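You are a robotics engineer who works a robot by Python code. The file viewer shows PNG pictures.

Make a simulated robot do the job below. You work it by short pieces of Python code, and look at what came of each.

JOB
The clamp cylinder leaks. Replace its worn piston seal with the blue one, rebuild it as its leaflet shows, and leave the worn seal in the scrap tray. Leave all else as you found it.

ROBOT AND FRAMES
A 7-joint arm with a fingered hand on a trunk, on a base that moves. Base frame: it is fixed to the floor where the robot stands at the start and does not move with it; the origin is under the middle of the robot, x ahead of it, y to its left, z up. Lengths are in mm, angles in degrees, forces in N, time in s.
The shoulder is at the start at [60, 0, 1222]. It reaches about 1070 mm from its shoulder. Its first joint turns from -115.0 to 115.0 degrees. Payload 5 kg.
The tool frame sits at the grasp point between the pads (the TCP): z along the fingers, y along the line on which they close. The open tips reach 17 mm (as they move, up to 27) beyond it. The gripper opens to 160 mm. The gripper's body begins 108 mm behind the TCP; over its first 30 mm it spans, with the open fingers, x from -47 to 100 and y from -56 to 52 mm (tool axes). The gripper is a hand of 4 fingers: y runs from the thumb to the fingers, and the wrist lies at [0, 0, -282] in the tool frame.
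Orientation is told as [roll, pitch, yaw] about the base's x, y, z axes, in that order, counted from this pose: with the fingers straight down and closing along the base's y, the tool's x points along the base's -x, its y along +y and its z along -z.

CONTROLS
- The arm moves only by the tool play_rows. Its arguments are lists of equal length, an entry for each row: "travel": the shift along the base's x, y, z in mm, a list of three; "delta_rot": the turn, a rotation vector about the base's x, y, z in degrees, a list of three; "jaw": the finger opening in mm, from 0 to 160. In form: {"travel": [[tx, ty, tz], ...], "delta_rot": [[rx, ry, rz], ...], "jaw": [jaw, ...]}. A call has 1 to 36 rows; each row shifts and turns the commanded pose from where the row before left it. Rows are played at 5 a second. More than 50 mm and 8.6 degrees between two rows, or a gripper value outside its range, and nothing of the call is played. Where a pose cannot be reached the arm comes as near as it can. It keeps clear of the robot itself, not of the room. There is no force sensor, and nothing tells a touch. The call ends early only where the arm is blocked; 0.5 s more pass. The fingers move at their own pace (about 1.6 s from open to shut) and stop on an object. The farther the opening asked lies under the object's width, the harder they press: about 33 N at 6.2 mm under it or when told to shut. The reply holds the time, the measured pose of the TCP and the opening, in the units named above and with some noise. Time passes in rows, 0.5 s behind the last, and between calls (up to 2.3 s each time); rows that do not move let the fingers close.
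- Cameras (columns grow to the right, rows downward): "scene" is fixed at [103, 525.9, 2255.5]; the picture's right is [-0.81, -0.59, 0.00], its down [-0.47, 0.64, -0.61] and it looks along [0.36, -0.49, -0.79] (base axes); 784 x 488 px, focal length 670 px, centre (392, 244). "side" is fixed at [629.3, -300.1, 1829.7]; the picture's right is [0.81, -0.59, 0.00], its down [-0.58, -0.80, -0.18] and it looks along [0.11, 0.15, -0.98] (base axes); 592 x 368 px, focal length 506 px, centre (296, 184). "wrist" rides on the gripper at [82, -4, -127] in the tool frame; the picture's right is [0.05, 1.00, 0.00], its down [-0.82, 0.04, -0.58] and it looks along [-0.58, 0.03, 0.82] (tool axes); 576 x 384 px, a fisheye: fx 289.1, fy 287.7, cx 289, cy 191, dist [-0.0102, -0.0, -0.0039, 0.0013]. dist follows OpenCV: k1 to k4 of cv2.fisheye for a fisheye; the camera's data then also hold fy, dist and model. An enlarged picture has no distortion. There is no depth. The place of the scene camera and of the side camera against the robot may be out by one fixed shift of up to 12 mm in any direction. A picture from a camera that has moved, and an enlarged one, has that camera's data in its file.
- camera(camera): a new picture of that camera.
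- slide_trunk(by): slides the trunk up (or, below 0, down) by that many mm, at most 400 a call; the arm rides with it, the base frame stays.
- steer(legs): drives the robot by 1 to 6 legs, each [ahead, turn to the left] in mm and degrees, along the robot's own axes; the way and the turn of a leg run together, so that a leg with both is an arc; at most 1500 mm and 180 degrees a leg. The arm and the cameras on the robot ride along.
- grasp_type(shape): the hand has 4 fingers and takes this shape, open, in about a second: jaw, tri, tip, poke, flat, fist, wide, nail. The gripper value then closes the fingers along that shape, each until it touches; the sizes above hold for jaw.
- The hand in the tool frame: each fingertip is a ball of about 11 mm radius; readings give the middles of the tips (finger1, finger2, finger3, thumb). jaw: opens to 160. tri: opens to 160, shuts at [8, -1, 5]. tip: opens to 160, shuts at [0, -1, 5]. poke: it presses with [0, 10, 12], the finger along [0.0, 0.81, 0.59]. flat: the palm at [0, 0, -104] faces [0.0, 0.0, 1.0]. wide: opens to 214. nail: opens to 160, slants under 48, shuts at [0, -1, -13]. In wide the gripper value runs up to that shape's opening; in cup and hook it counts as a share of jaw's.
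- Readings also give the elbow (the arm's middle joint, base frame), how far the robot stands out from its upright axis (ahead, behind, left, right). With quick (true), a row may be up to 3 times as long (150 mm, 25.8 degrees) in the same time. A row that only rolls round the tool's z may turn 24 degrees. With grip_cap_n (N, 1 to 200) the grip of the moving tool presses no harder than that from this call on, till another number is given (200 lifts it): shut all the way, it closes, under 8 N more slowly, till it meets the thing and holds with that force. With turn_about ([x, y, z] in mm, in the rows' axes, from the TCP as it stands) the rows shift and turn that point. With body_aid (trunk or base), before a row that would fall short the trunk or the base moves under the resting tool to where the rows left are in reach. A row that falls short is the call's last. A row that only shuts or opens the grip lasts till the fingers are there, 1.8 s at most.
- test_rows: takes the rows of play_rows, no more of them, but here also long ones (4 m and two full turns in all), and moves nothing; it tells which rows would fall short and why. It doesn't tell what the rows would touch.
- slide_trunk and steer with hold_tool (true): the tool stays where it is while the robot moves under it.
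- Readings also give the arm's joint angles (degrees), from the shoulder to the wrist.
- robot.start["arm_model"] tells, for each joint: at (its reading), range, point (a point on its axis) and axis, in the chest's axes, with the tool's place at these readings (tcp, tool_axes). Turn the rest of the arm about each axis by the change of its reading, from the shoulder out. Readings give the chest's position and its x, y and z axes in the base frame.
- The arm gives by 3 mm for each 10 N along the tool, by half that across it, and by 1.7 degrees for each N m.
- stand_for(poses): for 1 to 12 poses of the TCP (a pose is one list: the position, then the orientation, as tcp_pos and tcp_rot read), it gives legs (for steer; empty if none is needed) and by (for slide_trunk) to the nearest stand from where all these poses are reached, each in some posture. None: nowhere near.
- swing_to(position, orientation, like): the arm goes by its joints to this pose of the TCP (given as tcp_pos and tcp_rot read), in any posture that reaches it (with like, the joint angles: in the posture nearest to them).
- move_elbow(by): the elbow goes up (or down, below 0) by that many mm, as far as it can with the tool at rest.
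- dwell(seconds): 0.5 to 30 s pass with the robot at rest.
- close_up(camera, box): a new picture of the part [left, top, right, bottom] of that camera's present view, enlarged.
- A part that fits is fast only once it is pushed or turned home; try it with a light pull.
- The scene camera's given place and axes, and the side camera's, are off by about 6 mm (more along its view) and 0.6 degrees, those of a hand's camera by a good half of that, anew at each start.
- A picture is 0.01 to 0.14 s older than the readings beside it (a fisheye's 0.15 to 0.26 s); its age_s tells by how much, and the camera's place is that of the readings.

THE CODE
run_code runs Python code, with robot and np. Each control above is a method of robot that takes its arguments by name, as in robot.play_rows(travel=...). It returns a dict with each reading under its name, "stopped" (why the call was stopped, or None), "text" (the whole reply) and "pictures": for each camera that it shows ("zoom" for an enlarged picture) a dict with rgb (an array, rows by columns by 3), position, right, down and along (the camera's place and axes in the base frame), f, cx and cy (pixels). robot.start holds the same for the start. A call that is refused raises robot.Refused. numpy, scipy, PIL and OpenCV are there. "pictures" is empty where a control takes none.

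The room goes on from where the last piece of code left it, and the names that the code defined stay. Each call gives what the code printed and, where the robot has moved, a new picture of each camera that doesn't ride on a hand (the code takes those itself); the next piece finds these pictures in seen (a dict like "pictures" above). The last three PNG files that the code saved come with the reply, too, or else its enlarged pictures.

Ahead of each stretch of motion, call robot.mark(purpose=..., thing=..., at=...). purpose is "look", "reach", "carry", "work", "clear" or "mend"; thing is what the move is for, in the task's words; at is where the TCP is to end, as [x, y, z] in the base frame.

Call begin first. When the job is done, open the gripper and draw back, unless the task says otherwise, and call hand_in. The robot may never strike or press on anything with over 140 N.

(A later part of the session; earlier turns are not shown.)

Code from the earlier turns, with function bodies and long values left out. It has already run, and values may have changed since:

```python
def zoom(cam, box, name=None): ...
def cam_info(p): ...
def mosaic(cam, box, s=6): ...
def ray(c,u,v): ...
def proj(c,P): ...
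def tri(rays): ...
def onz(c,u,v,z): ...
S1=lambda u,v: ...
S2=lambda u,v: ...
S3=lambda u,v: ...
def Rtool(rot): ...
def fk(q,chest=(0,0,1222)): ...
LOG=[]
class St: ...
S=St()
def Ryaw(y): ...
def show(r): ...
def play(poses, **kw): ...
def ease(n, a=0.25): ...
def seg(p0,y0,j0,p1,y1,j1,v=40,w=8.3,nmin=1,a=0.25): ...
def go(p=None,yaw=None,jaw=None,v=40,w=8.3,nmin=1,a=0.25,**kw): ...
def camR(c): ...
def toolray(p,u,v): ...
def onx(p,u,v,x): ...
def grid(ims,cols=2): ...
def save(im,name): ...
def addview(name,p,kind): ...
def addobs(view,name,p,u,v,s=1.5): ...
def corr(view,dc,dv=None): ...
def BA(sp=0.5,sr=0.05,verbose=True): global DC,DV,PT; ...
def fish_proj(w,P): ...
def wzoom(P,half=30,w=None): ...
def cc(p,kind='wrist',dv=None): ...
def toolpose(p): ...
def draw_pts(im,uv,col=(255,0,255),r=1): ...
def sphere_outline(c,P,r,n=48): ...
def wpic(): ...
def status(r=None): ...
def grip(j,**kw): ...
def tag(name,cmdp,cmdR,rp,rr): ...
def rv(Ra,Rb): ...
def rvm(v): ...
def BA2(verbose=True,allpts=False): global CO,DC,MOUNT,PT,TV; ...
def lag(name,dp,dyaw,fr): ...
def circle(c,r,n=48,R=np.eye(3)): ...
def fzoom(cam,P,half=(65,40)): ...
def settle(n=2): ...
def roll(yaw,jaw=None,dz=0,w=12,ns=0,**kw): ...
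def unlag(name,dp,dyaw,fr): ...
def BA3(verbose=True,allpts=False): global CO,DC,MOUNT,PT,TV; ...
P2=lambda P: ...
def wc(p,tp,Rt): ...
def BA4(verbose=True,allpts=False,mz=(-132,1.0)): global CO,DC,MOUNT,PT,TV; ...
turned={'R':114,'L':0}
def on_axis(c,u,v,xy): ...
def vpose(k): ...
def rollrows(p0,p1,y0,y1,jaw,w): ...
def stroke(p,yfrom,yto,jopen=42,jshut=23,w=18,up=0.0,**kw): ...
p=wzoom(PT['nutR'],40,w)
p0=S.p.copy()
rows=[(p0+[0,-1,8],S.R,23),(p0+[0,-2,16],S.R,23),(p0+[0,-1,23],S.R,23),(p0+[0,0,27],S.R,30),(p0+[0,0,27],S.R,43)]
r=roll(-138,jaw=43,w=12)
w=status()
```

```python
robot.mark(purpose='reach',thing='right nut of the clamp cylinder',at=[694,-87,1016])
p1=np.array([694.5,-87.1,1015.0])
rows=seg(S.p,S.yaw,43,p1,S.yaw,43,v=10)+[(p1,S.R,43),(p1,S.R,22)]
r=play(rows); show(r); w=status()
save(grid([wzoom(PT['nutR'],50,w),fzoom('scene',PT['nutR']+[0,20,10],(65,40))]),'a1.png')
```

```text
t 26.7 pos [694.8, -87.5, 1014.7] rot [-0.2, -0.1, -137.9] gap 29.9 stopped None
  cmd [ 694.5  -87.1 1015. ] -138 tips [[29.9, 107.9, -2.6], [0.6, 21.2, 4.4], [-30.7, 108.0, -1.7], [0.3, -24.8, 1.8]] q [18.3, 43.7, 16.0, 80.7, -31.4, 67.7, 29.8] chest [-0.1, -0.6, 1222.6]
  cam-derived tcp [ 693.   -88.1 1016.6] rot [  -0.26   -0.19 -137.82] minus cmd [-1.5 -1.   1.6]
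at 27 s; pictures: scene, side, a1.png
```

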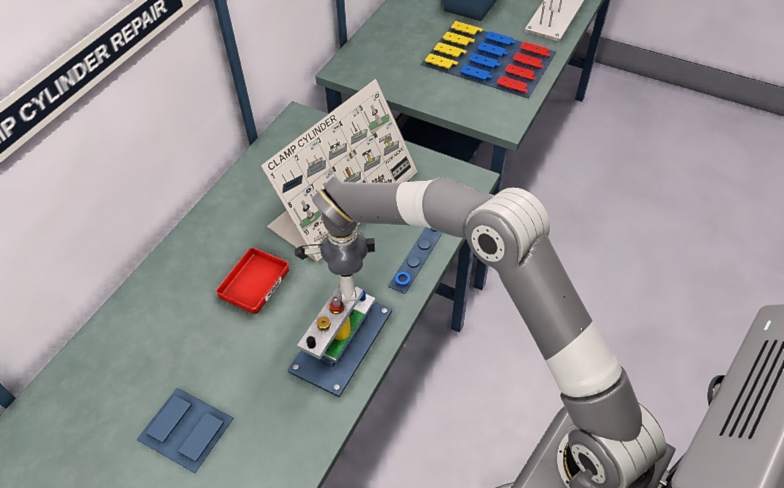

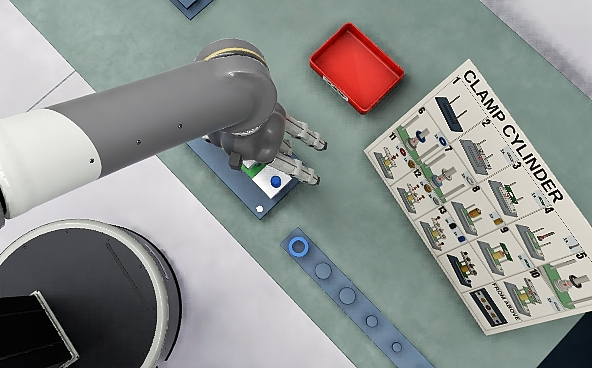

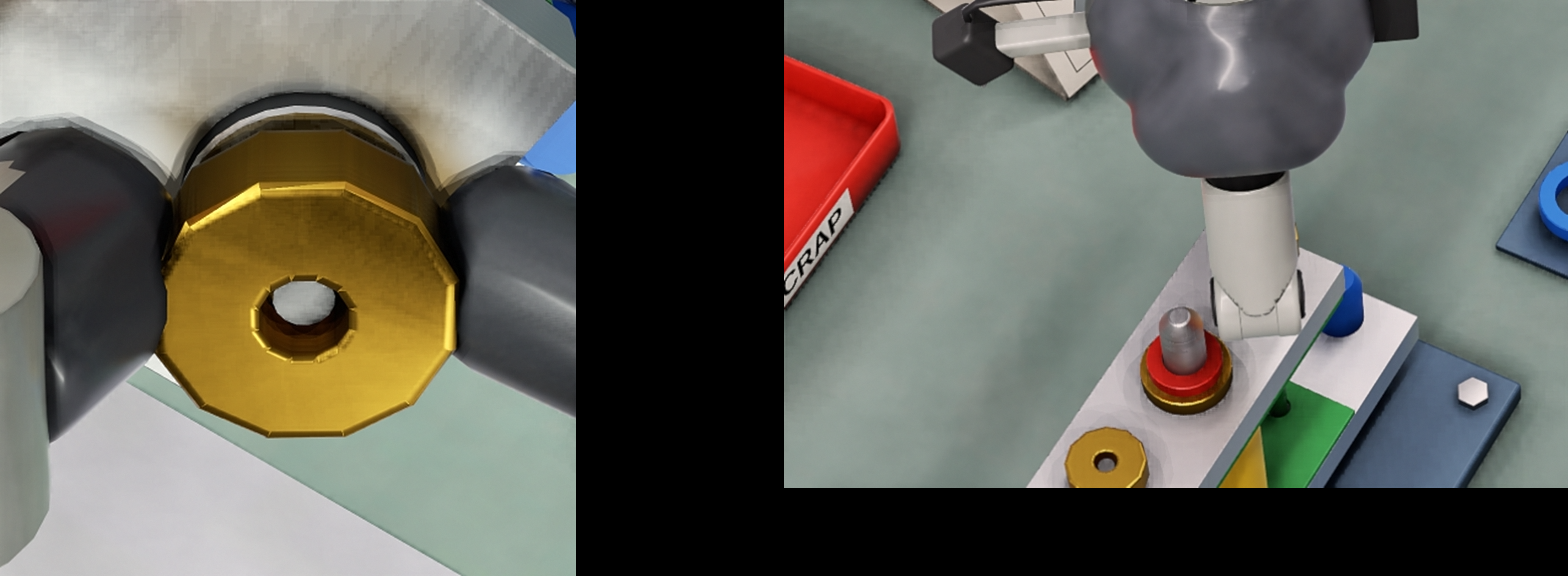

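```python
robot.mark(purpose='work',thing='right nut of the clamp cylinder',at=[694,-87,1016])
r=roll(-27,jaw=22,w=12); turned['R']=114+111; w=status()
p=wzoom(PT['nutR'],40,w); save(grid([p,fzoom('scene',PT['nutR']+[0,20,-5],(40,25))],2),'a1.png'); print(p['f'],p['cx'],p['cy'])
```

```text
t 29.4 pos [693.9, -87.0, 1015.7] rot [0.1, -0.1, -27.1] gap 28.3 stopped None
  cmd [ 694.5  -87.1 1015. ] -27 tips [[29.9, 93.8, 3.2], [-0.1, 20.8, 5.1], [-29.1, 97.8, 3.5], [0.5, -24.0, 3.5]] q [30.8, 47.6, 36.2, 81.3, -49.8, 71.3, -71.4] chest [1.2, 0.6, 1221.1]
  cam-derived tcp [ 694.1  -87.3 1016.6] rot [  0.14  -0.32 -27.07] minus cmd [-0.4 -0.2  1.6]
2041.5 295.2 353.2
at 29 s; pictures: scene, side, a1.png
```

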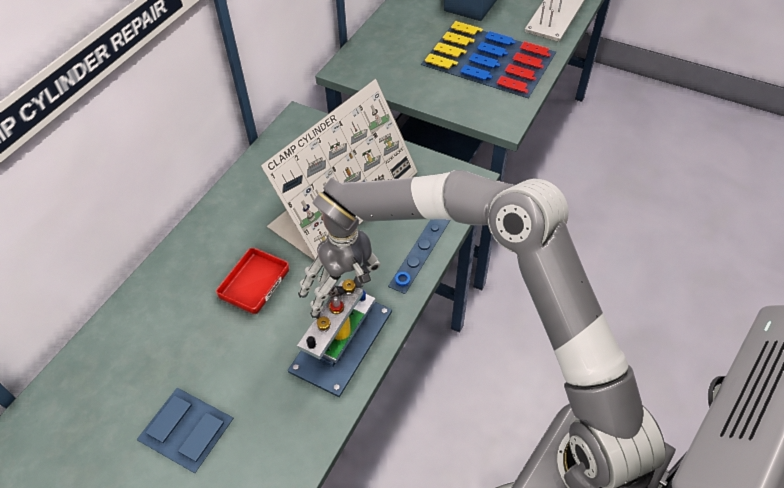

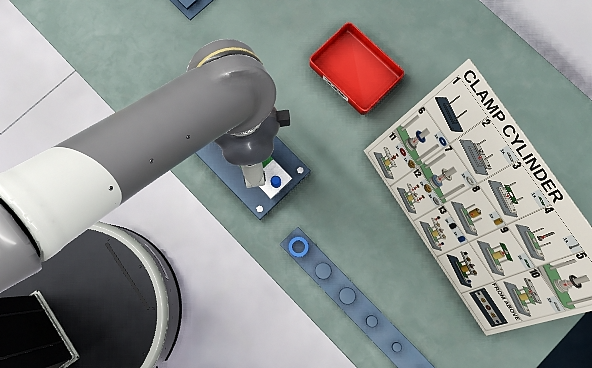

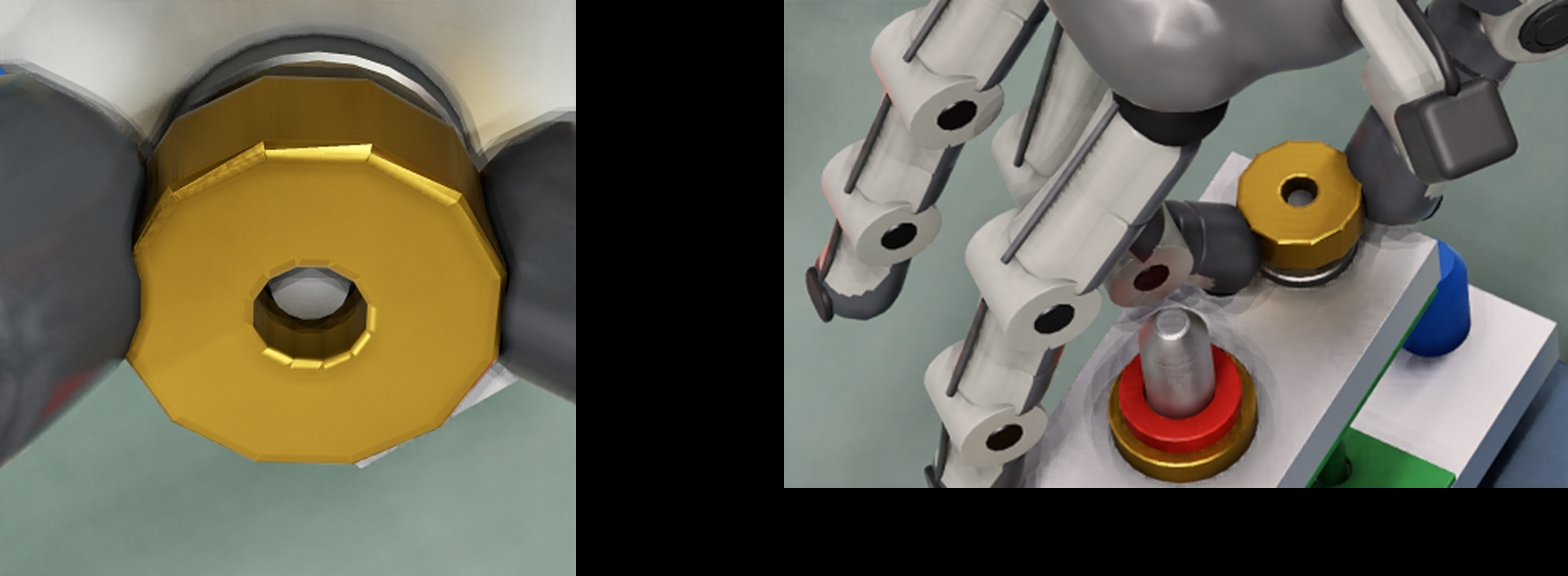

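```python
r=play([(S.p+[0,0,2],S.R,22),(S.p+[0,0,3.5],S.R,22),(S.p+[0,0,3.6],S.R,22)]); show(r); w=status()
p=wzoom(PT['nutR'],40,w); save(grid([p,fzoom('scene',PT['nutR']+[0,20,-5],(40,25))],2),'a1.png'); print(p['f'],p['cx'],p['cy'])
```

```text
t 30.0 pos [694.7, -86.2, 1016.8] rot [-0.1, -0.1, -27.3] gap 28.3 stopped None
  cmd [ 694.5  -87.1 1018.6] -27 tips [[29.9, 93.8, 3.2], [-0.1, 20.8, 5.1], [-29.1, 97.8, 3.5], [0.5, -24.0, 3.5]] q [30.7, 47.5, 36.1, 81.3, -49.8, 71.5, -71.3] chest [1.7, 0.3, 1221.0]
  cam-derived tcp [ 695.1  -86.7 1017.2] rot [ -0.02  -0.26 -27.2 ] minus cmd [ 0.6  0.4 -1.4]
2041.5 302.6 360.6
at 30 s; pictures: scene, side, a1.png
```

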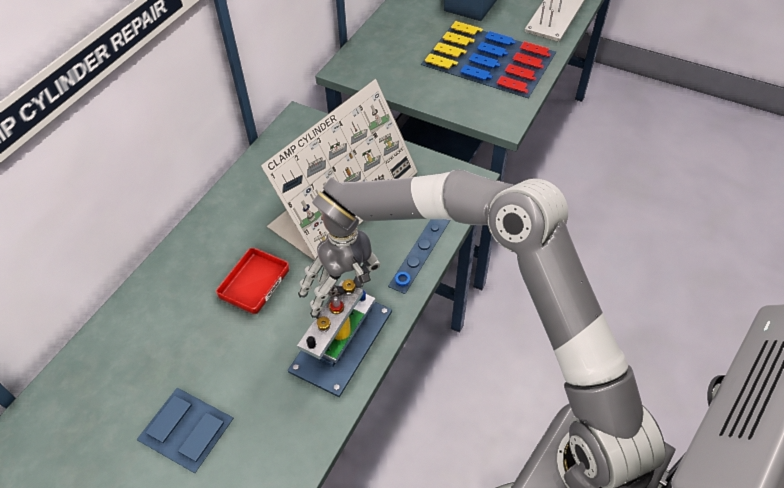

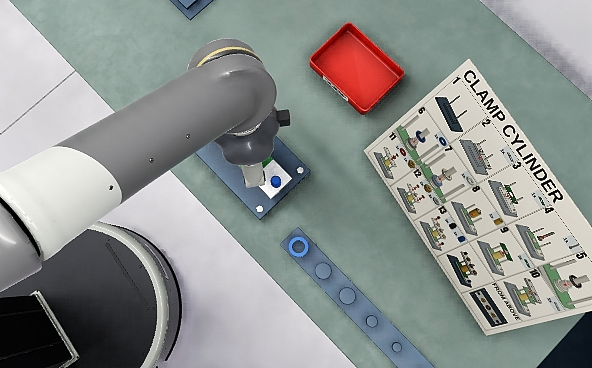

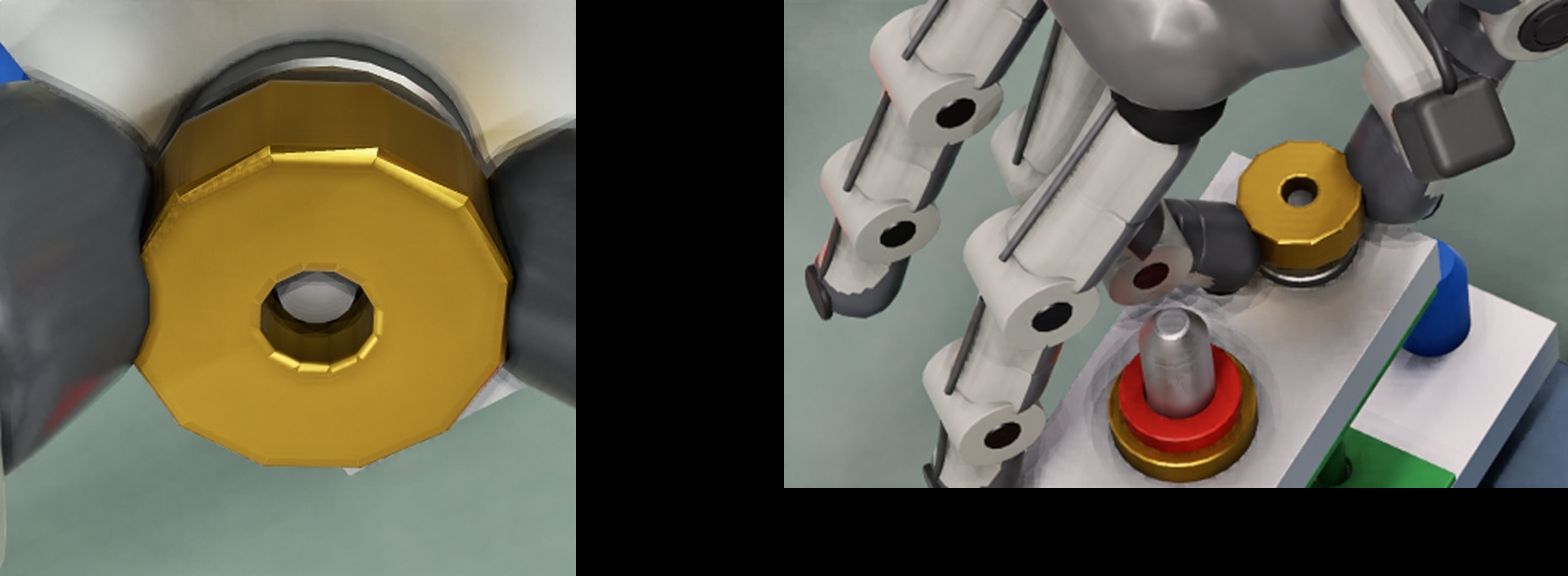

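```python
robot.mark(purpose='work',thing='right nut of the clamp cylinder',at=[694,-87,1017])
rows=[(S.p,S.R,44)]+rollrows(S.p,S.p,S.yaw,-138,44,14)
r=play(rows); S.yaw=-138; show(r); w=status()
save(grid([wzoom(PT['nutR'],70,w),fzoom('scene',PT['nutR']+[0,20,10],(65,40))]),'a1.png')
```

```text
t 33.4 pos [693.5, -86.7, 1017.7] rot [0.0, -0.1, -138.2] gap 44.2 stopped None
  cmd [ 694.5  -87.1 1018.6] -138 tips [[30.8, 122.7, -12.8], [-0.1, 32.2, 5.5], [-29.6, 118.2, -10.6], [0.1, -34.7, 4.4]] q [19.0, 43.4, 17.2, 80.9, -32.6, 67.9, 30.8] chest [1.7, 0.4, 1221.5]
  cam-derived tcp [ 693.5  -88.1 1018.9] rot [   0.06   -0.25 -137.98] minus cmd [-1.  -1.   0.3]
at 33 s; pictures: scene, side, a1.png
```

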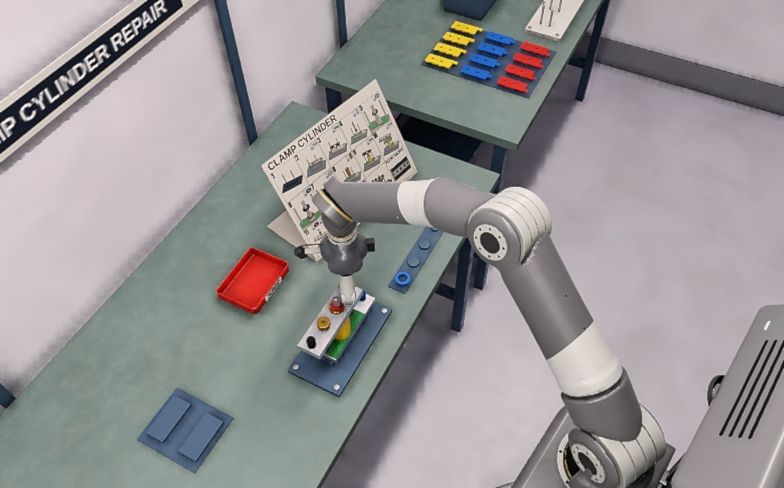

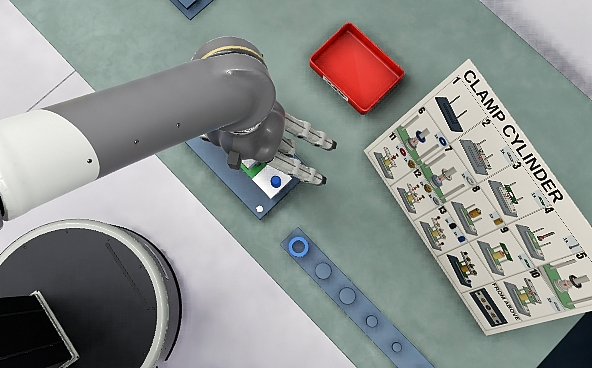

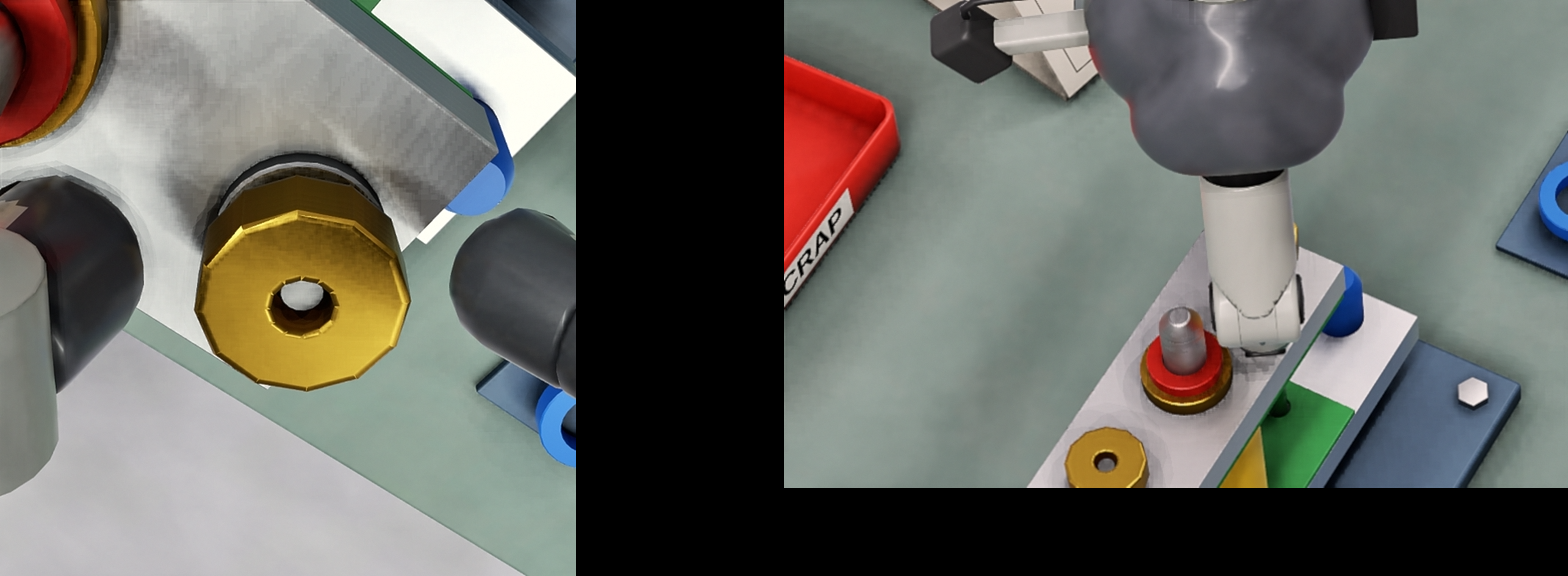

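```python
def turn_off(p,y1=-27,pull=3.0,js=22):
    p=np.array(p,float)
    rows=[(p,S.R,S.jaw),(p,S.R,js)]
    r=play(rows)
    if np.linalg.norm(np.array(r['tcp_pos'])-p)>4: show(r); print('off!'); return r
    rows=rollrows(p,p,S.yaw,y1,js,12)+[(p+[0,0,pull],Ryaw(y1),js),(p+[0,0,pull+0.1],Ryaw(y1),js)]
    r=play(rows); S.yaw=y1; show(r); return r
r=turn_off([694.5,-87.1,1016.2]); turned['R']+=111; w=status()
p=wzoom(PT['nutR'],40,w); save(grid([p,fzoom('scene',PT['nutR']+[0,20,-5],(40,25))],2),'a1.png'); print(p['f'],p['cx'],p['cy'],turned)
```

```text
t 38.4 pos [693.9, -87.0, 1015.7] rot [0.1, 0.0, -27.2] gap 29.8 stopped None
  cmd [ 694.5  -87.1 1019.3] -27 tips [[30.1, 93.5, 5.0], [0.3, 20.8, 3.9], [-29.5, 95.6, 4.2], [-0.3, -23.9, 2.8]] q [30.9, 47.5, 36.2, 81.3, -49.6, 71.5, -71.7] chest [1.1, -0.7, 1222.0]
  cam-derived tcp [ 695.3  -88.3 1018.5] rot [  0.09  -0.06 -27.06] minus cmd [ 0.8 -1.2 -0.8]
2038.2 287.8 382.3 {'R': 336, 'L': 0}
at 38 s; pictures: scene, side, a1.png
```

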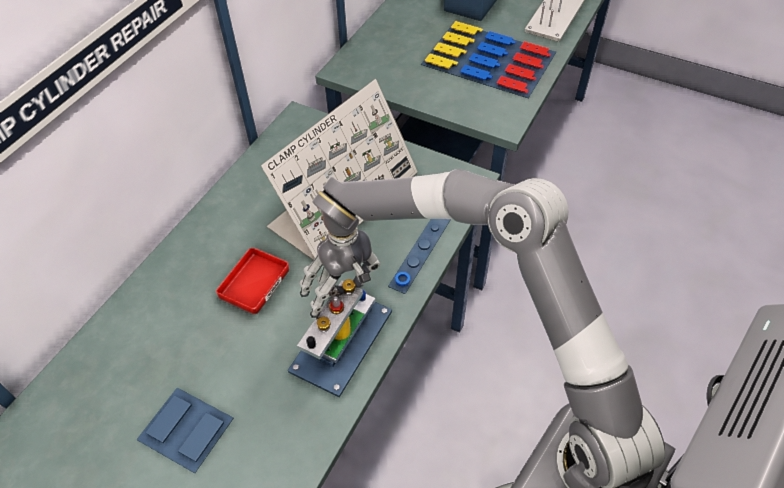

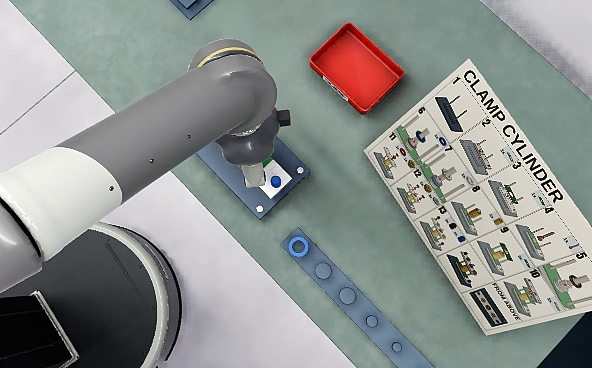

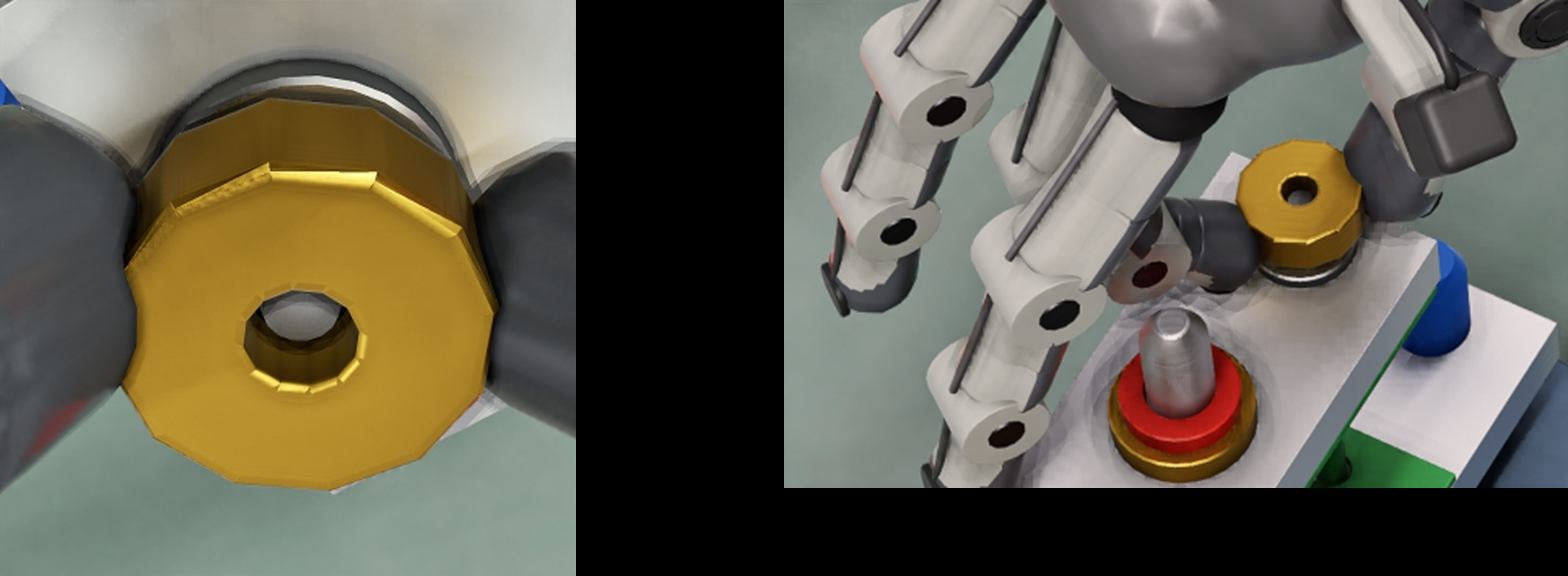

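```python
def back(y=-138,jo=44):
    rows=[(S.p,S.R,jo)]+rollrows(S.p,S.p,S.yaw,y,jo,14)
    r=play(rows); S.yaw=y
    if np.linalg.norm(np.array(r['tcp_pos'])-S.p)>4: show(r); raise Exception('off')
    return r
def look_nut(n):
    w=status(); p=wzoom(PT[n],40,w); save(grid([p,fzoom('scene',PT[n]+[0,0,-5],(40,25))],2),'a1.png'); print(p['f'],p['cx'],p['cy'],turned); return p
back(); r=turn_off([694.5,-87.1,1016.7]); turned['R']+=111; p=look_nut('nutR')
```

```text
t 46.1 pos [692.4, -86.7, 1018.0] rot [0.1, 0.2, -26.7] gap 25.1 stopped None
  cmd [ 694.5  -87.1 1019.8] -27 tips [[30.2, 94.5, 5.5], [-0.3, 22.4, 5.6], [-29.3, 99.9, 3.1], [-0.7, -24.0, 4.0]] q [30.8, 47.5, 36.2, 81.1, -49.8, 72.1, -72.4] chest [0.4, 0.4, 1222.6]
  cam-derived tcp [ 694.4  -88.2 1018.9] rot [  0.03   0.09 -26.64] minus cmd [-0.1 -1.1 -0.9]
2041.5 280.4 375.5 {'R': 447, 'L': 0}
at 46 s; pictures: scene, side, a1.png
```

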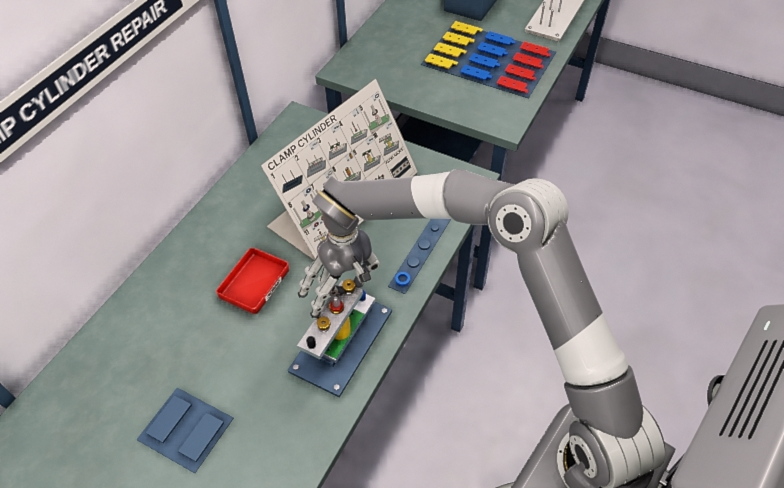

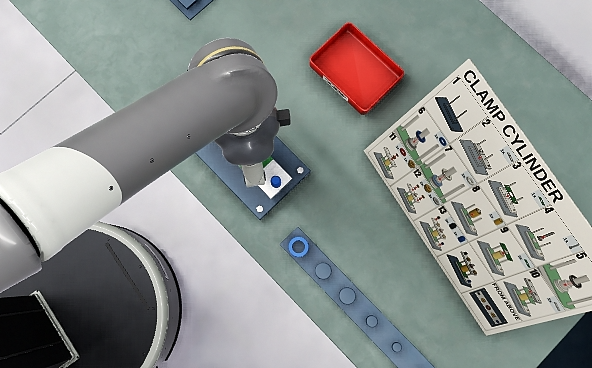

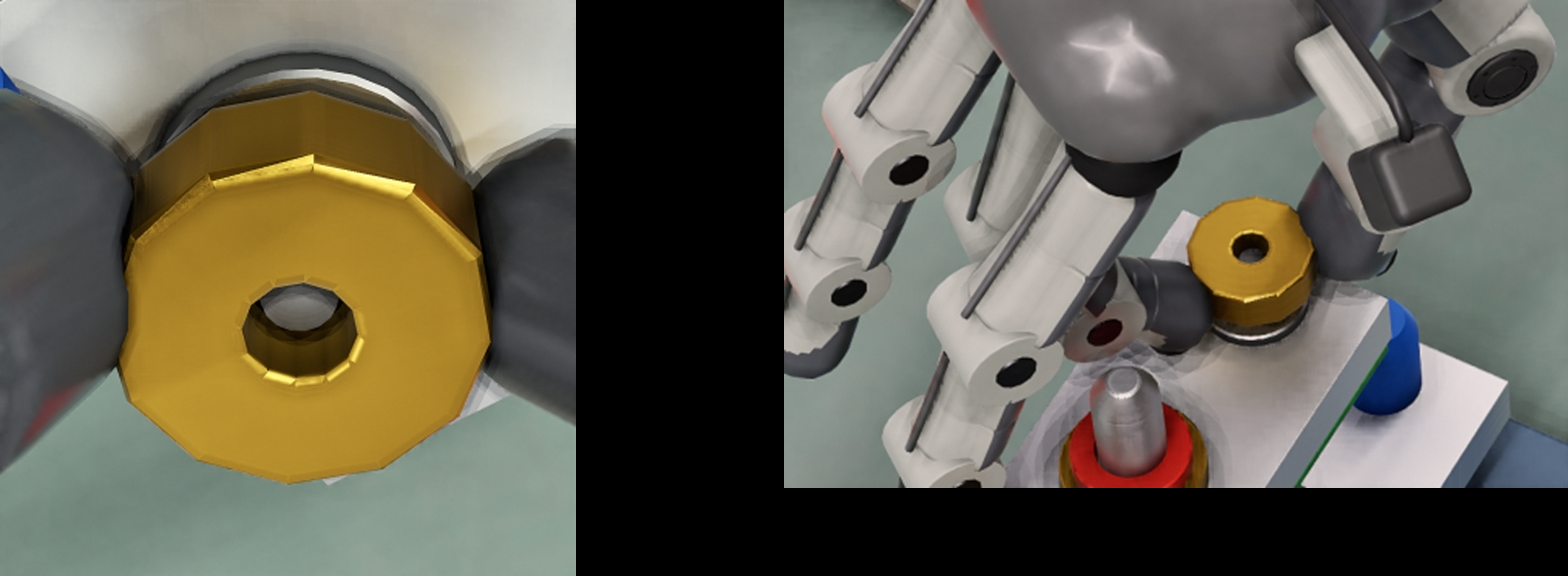

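```python
back(); r=turn_off([694.5,-87.1,1016.7],pull=4); turned['R']+=111; p=look_nut('nutR')
```

```text
t 55.5 pos [694.7, -86.4, 1018.8] rot [0.0, 0.0, -27.2] gap 27.0 stopped None
  cmd [ 694.5  -87.1 1020.8] -27 tips [[30.1, 95.3, 5.1], [-0.5, 20.5, 5.4], [-31.1, 104.7, 1.0], [0.0, -23.9, 2.5]] q [30.7, 47.6, 36.2, 81.0, -49.9, 72.1, -71.8] chest [0.3, -0.5, 1221.4]
  cam-derived tcp [ 694.6  -87.5 1018.2] rot [ -0.13  -0.03 -27.16] minus cmd [ 0.1 -0.4 -2.6]
2041.5 295.2 368.0 {'R': 558, 'L': 0}
at 55 s; pictures: scene, side, a1.png
```

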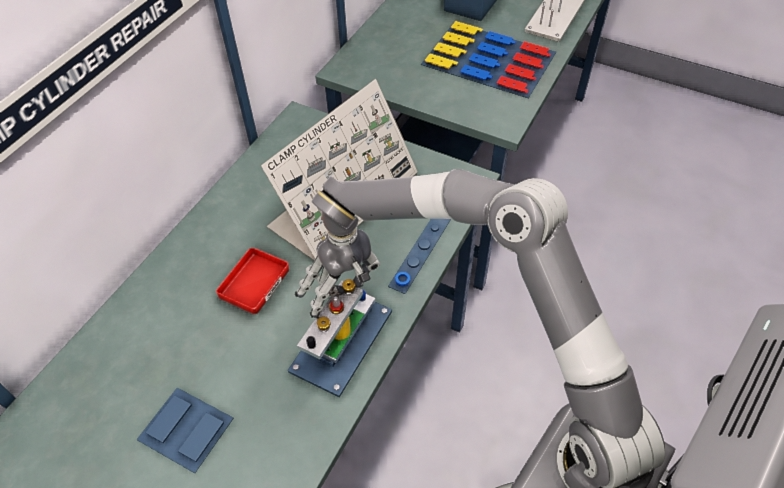

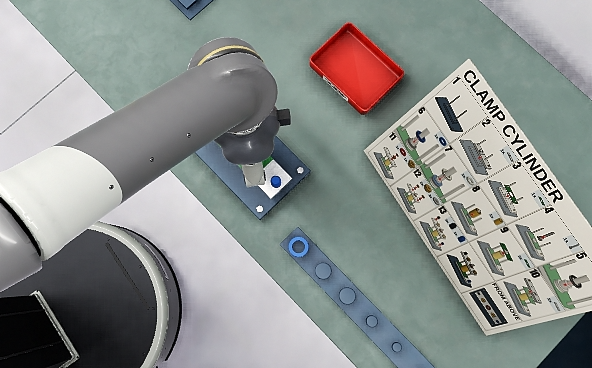

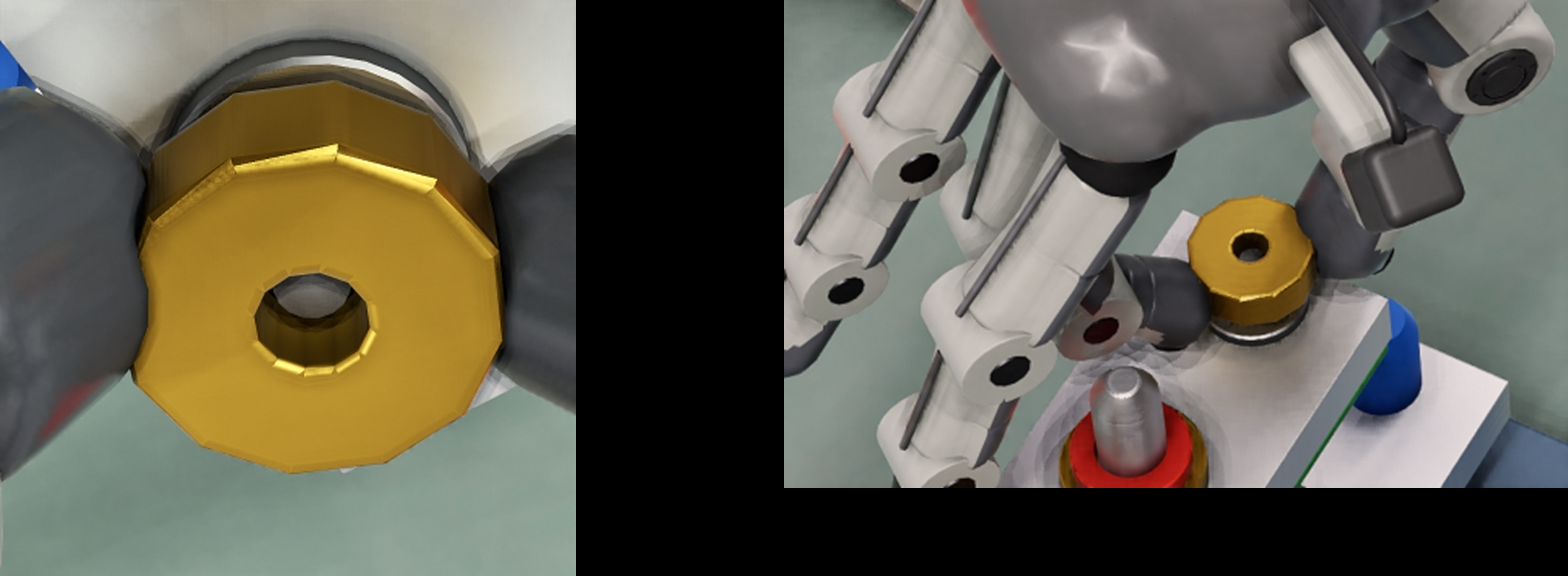

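```python
back(); r=turn_off([694.5,-87.1,1017.2],pull=4); turned['R']+=111; p=look_nut('nutR')
```

```text
t 63.9 pos [694.0, -86.6, 1019.1] rot [0.1, 0.0, -27.1] gap 25.0 stopped None
  cmd [ 694.5  -87.1 1021.3] -27 tips [[29.9, 102.2, 1.6], [0.1, 21.1, 5.2], [-29.6, 104.2, 1.6], [-0.2, -24.0, 2.9]] q [31.4, 47.8, 37.3, 81.1, -50.8, 72.3, -71.4] chest [0.2, -0.4, 1221.9]
  cam-derived tcp [ 694.5  -86.6 1019.6] rot [  0.13  -0.06 -26.99] minus cmd [ 0.   0.5 -1.7]
2041.5 302.6 375.5 {'R': 669, 'L': 0}
at 64 s; pictures: scene, side, a1.png
```

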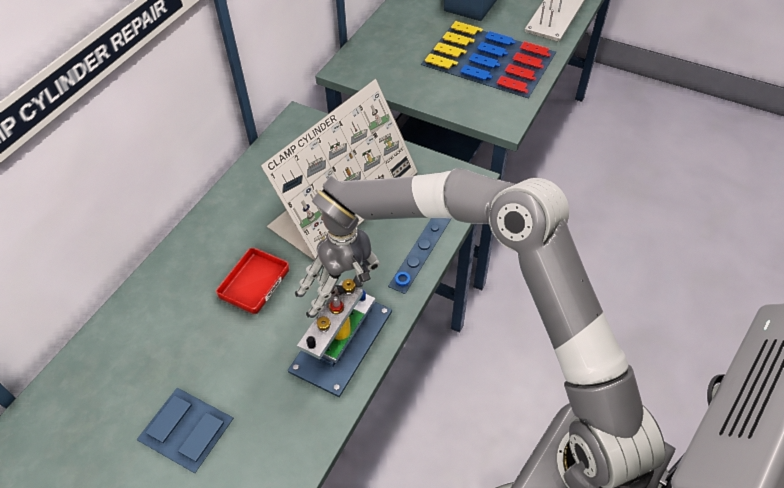

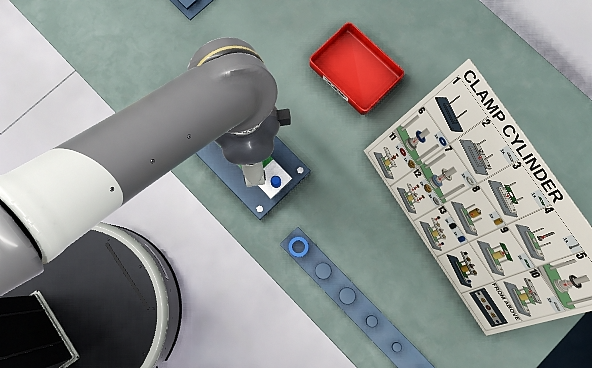

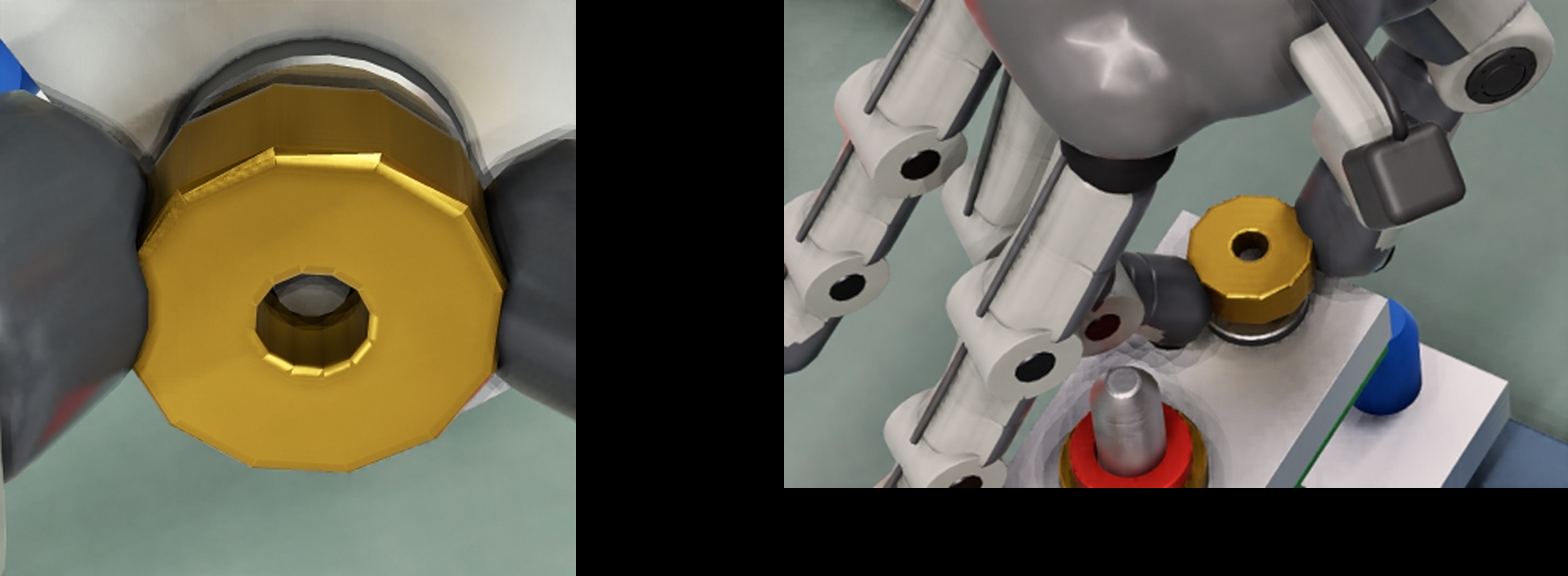

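```python
back(); r=turn_off([694.5,-87.1,1017.5],pull=4,js=15); turned['R']+=111; p=look_nut('nutR')
```

```text
t 73.5 pos [694.0, -86.8, 1017.6] rot [0.1, 0.1, -27.2] gap 25.8 stopped None
  cmd [ 694.5  -87.1 1021.6] -27 tips [[29.5, 98.7, 2.5], [0.2, 21.0, 4.6], [-29.2, 94.0, 4.3], [0.2, -23.8, 3.1]] q [31.5, 47.8, 37.3, 81.1, -50.7, 72.2, -71.4] chest [0.5, -0.1, 1221.4]
  cam-derived tcp [ 695.5  -88.6 1018.1] rot [  0.13  -0.06 -27.15] minus cmd [ 1.  -1.5 -3.5]
2038.2 280.4 382.3 {'R': 780, 'L': 0}
at 74 s; pictures: scene, side, a1.png
```

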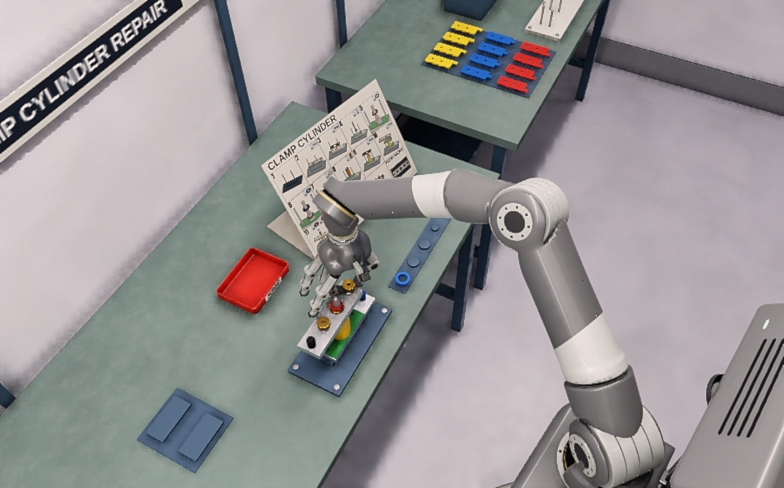

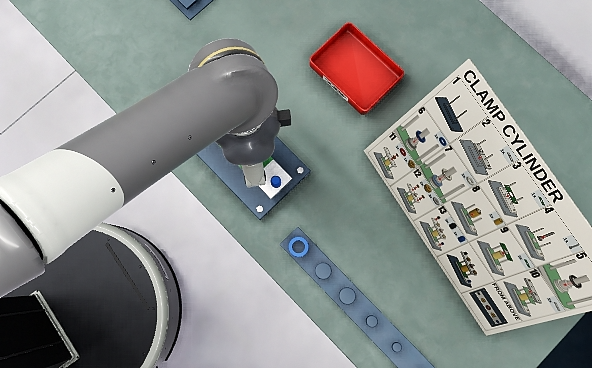

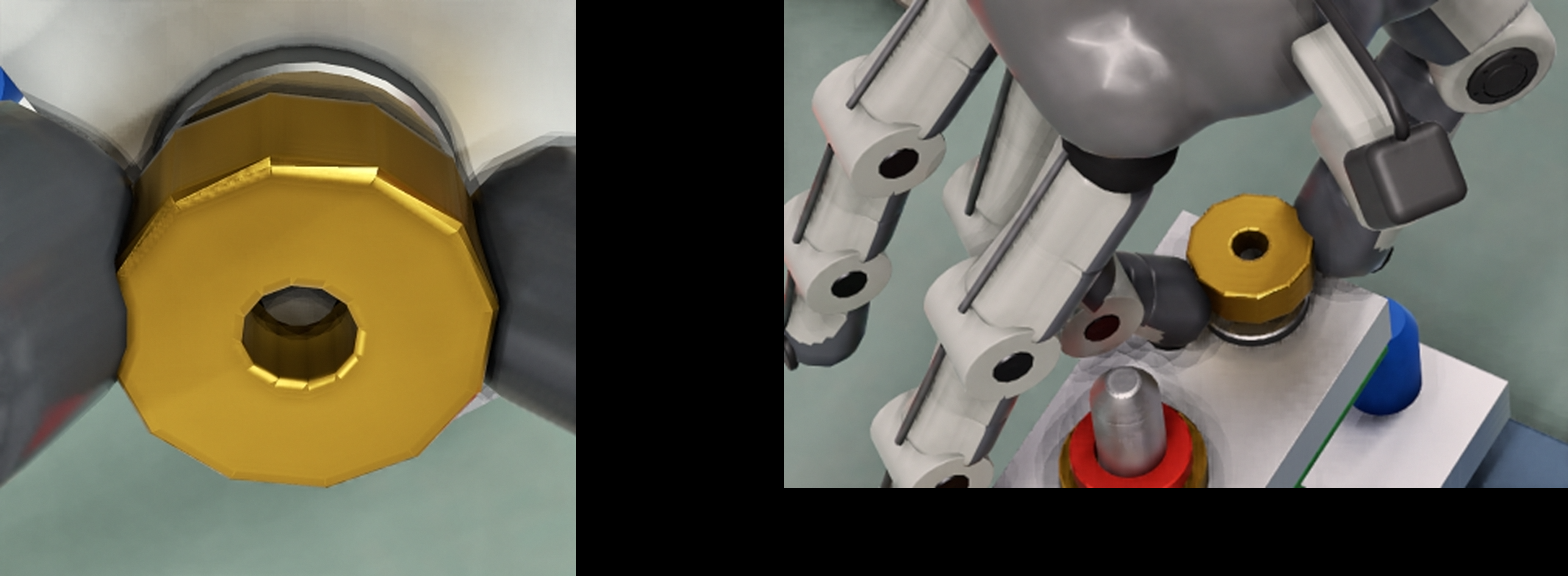

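```python
back(); r=turn_off([694.5,-87.1,1018.0],pull=4,js=15); turned['R']+=111; p=look_nut('nutR')
```

```text
t 82.6 pos [693.7, -86.8, 1018.4] rot [0.0, 0.2, -27.1] gap 23.8 stopped None
  cmd [ 694.5  -87.1 1022.1] -27 tips [[29.5, 95.5, 3.9], [-0.1, 21.3, 6.4], [-30.7, 103.0, 2.1], [-0.6, -23.1, 2.5]] q [31.1, 47.8, 36.8, 81.1, -50.4, 72.3, -71.7] chest [0.5, 1.2, 1222.7]
  cam-derived tcp [ 693.7  -88.2 1018.6] rot [ -0.06   0.11 -27.09] minus cmd [-0.8 -1.1 -3.5]
2041.5 280.4 368.0 {'R': 891, 'L': 0}
at 83 s; pictures: scene, side, a1.png
```

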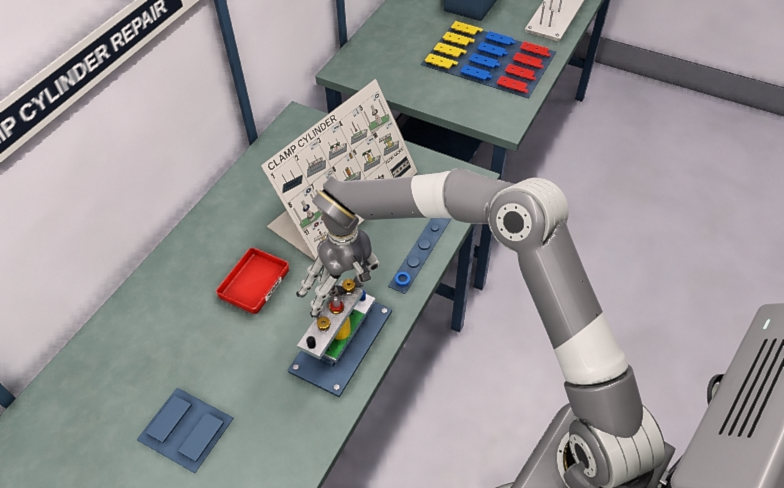

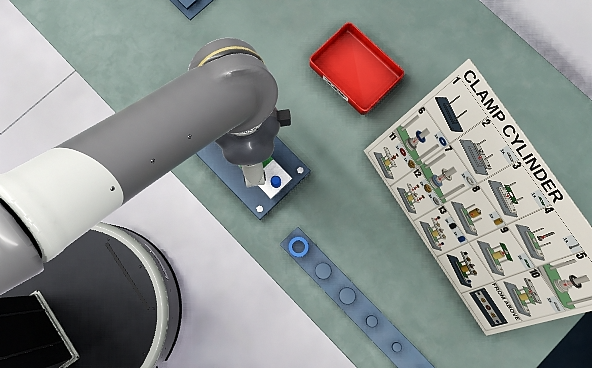

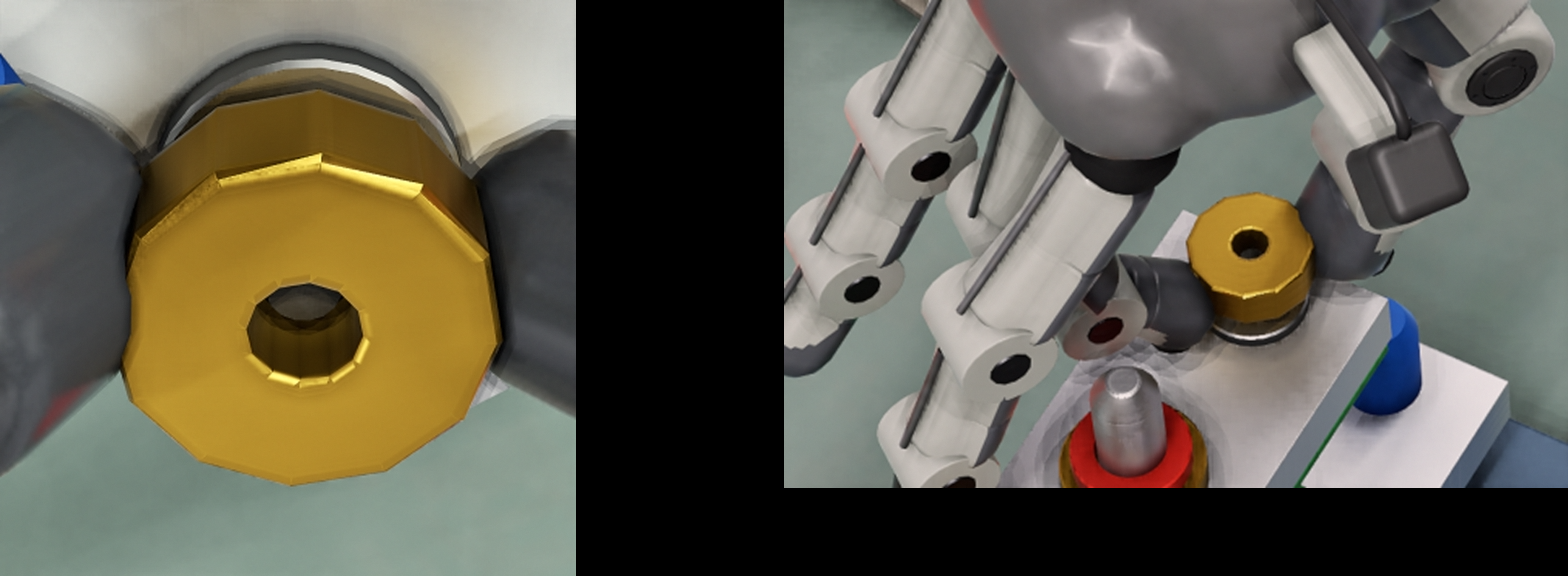

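```python
back(); r=turn_off([694.5,-87.1,1018.6],pull=4,js=15); turned['R']+=111; p=look_nut('nutR')
```

```text
t 91.8 pos [693.9, -87.1, 1017.6] rot [0.2, 0.3, -26.9] gap 25.4 stopped None
  cmd [ 694.5  -87.1 1022.7] -27 tips [[29.7, 94.0, 3.9], [0.2, 21.5, 5.5], [-29.2, 95.4, 4.8], [-0.1, -23.9, 4.1]] q [31.8, 48.1, 37.9, 80.8, -51.1, 72.8, -71.8] chest [-0.0, 0.9, 1222.0]
  cam-derived tcp [ 695.9  -88.7 1019.6] rot [  0.25   0.18 -26.76] minus cmd [ 1.4 -1.6 -3.1]
2038.2 280.4 404.5 {'R': 1002, 'L': 0}
at 92 s; pictures: scene, side, a1.png
```

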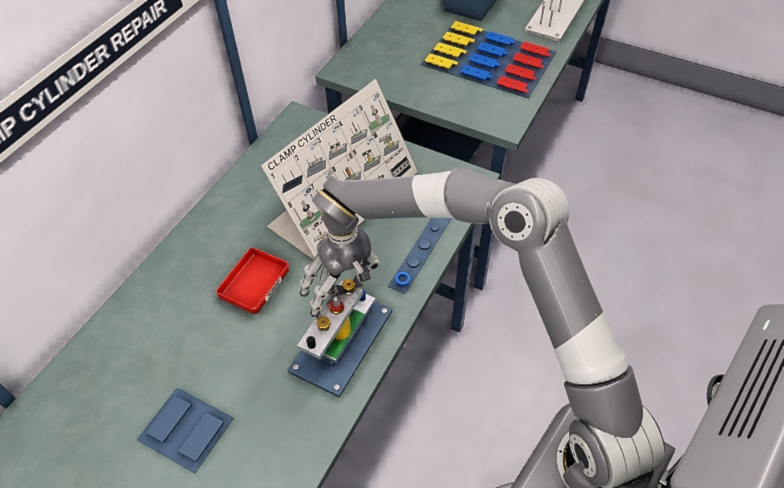

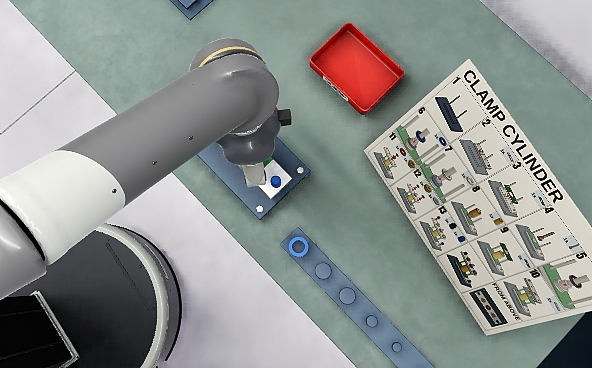

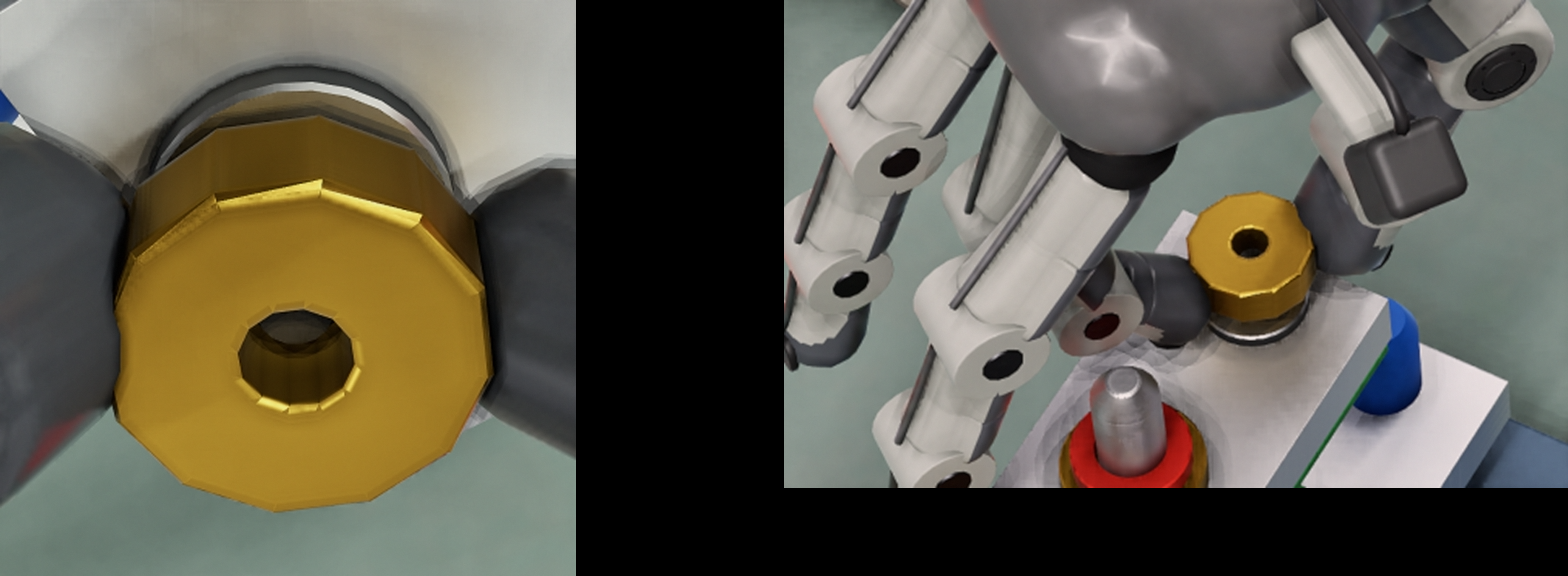

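```python
back(); r=turn_off([694.5,-87.1,1019.2],pull=4,js=15); turned['R']+=111; p=look_nut('nutR')
```

```text
t 100.0 pos [692.6, -87.0, 1019.4] rot [-0.2, 0.1, -27.0] gap 24.3 stopped None
  cmd [ 694.5  -87.1 1023.3] -27 tips [[30.4, 101.7, 1.7], [0.2, 20.5, 5.4], [-29.5, 95.6, 5.0], [0.4, -23.4, 4.2]] q [31.4, 47.7, 37.2, 81.1, -50.9, 72.5, -71.6] chest [0.7, 0.2, 1221.6]
  cam-derived tcp [ 692.5  -87.7 1020.2] rot [ -0.03   0.08 -26.93] minus cmd [-2.  -0.6 -3.1]
2041.5 280.4 368.0 {'R': 1113, 'L': 0}
at 100 s; pictures: scene, side, a1.png
```

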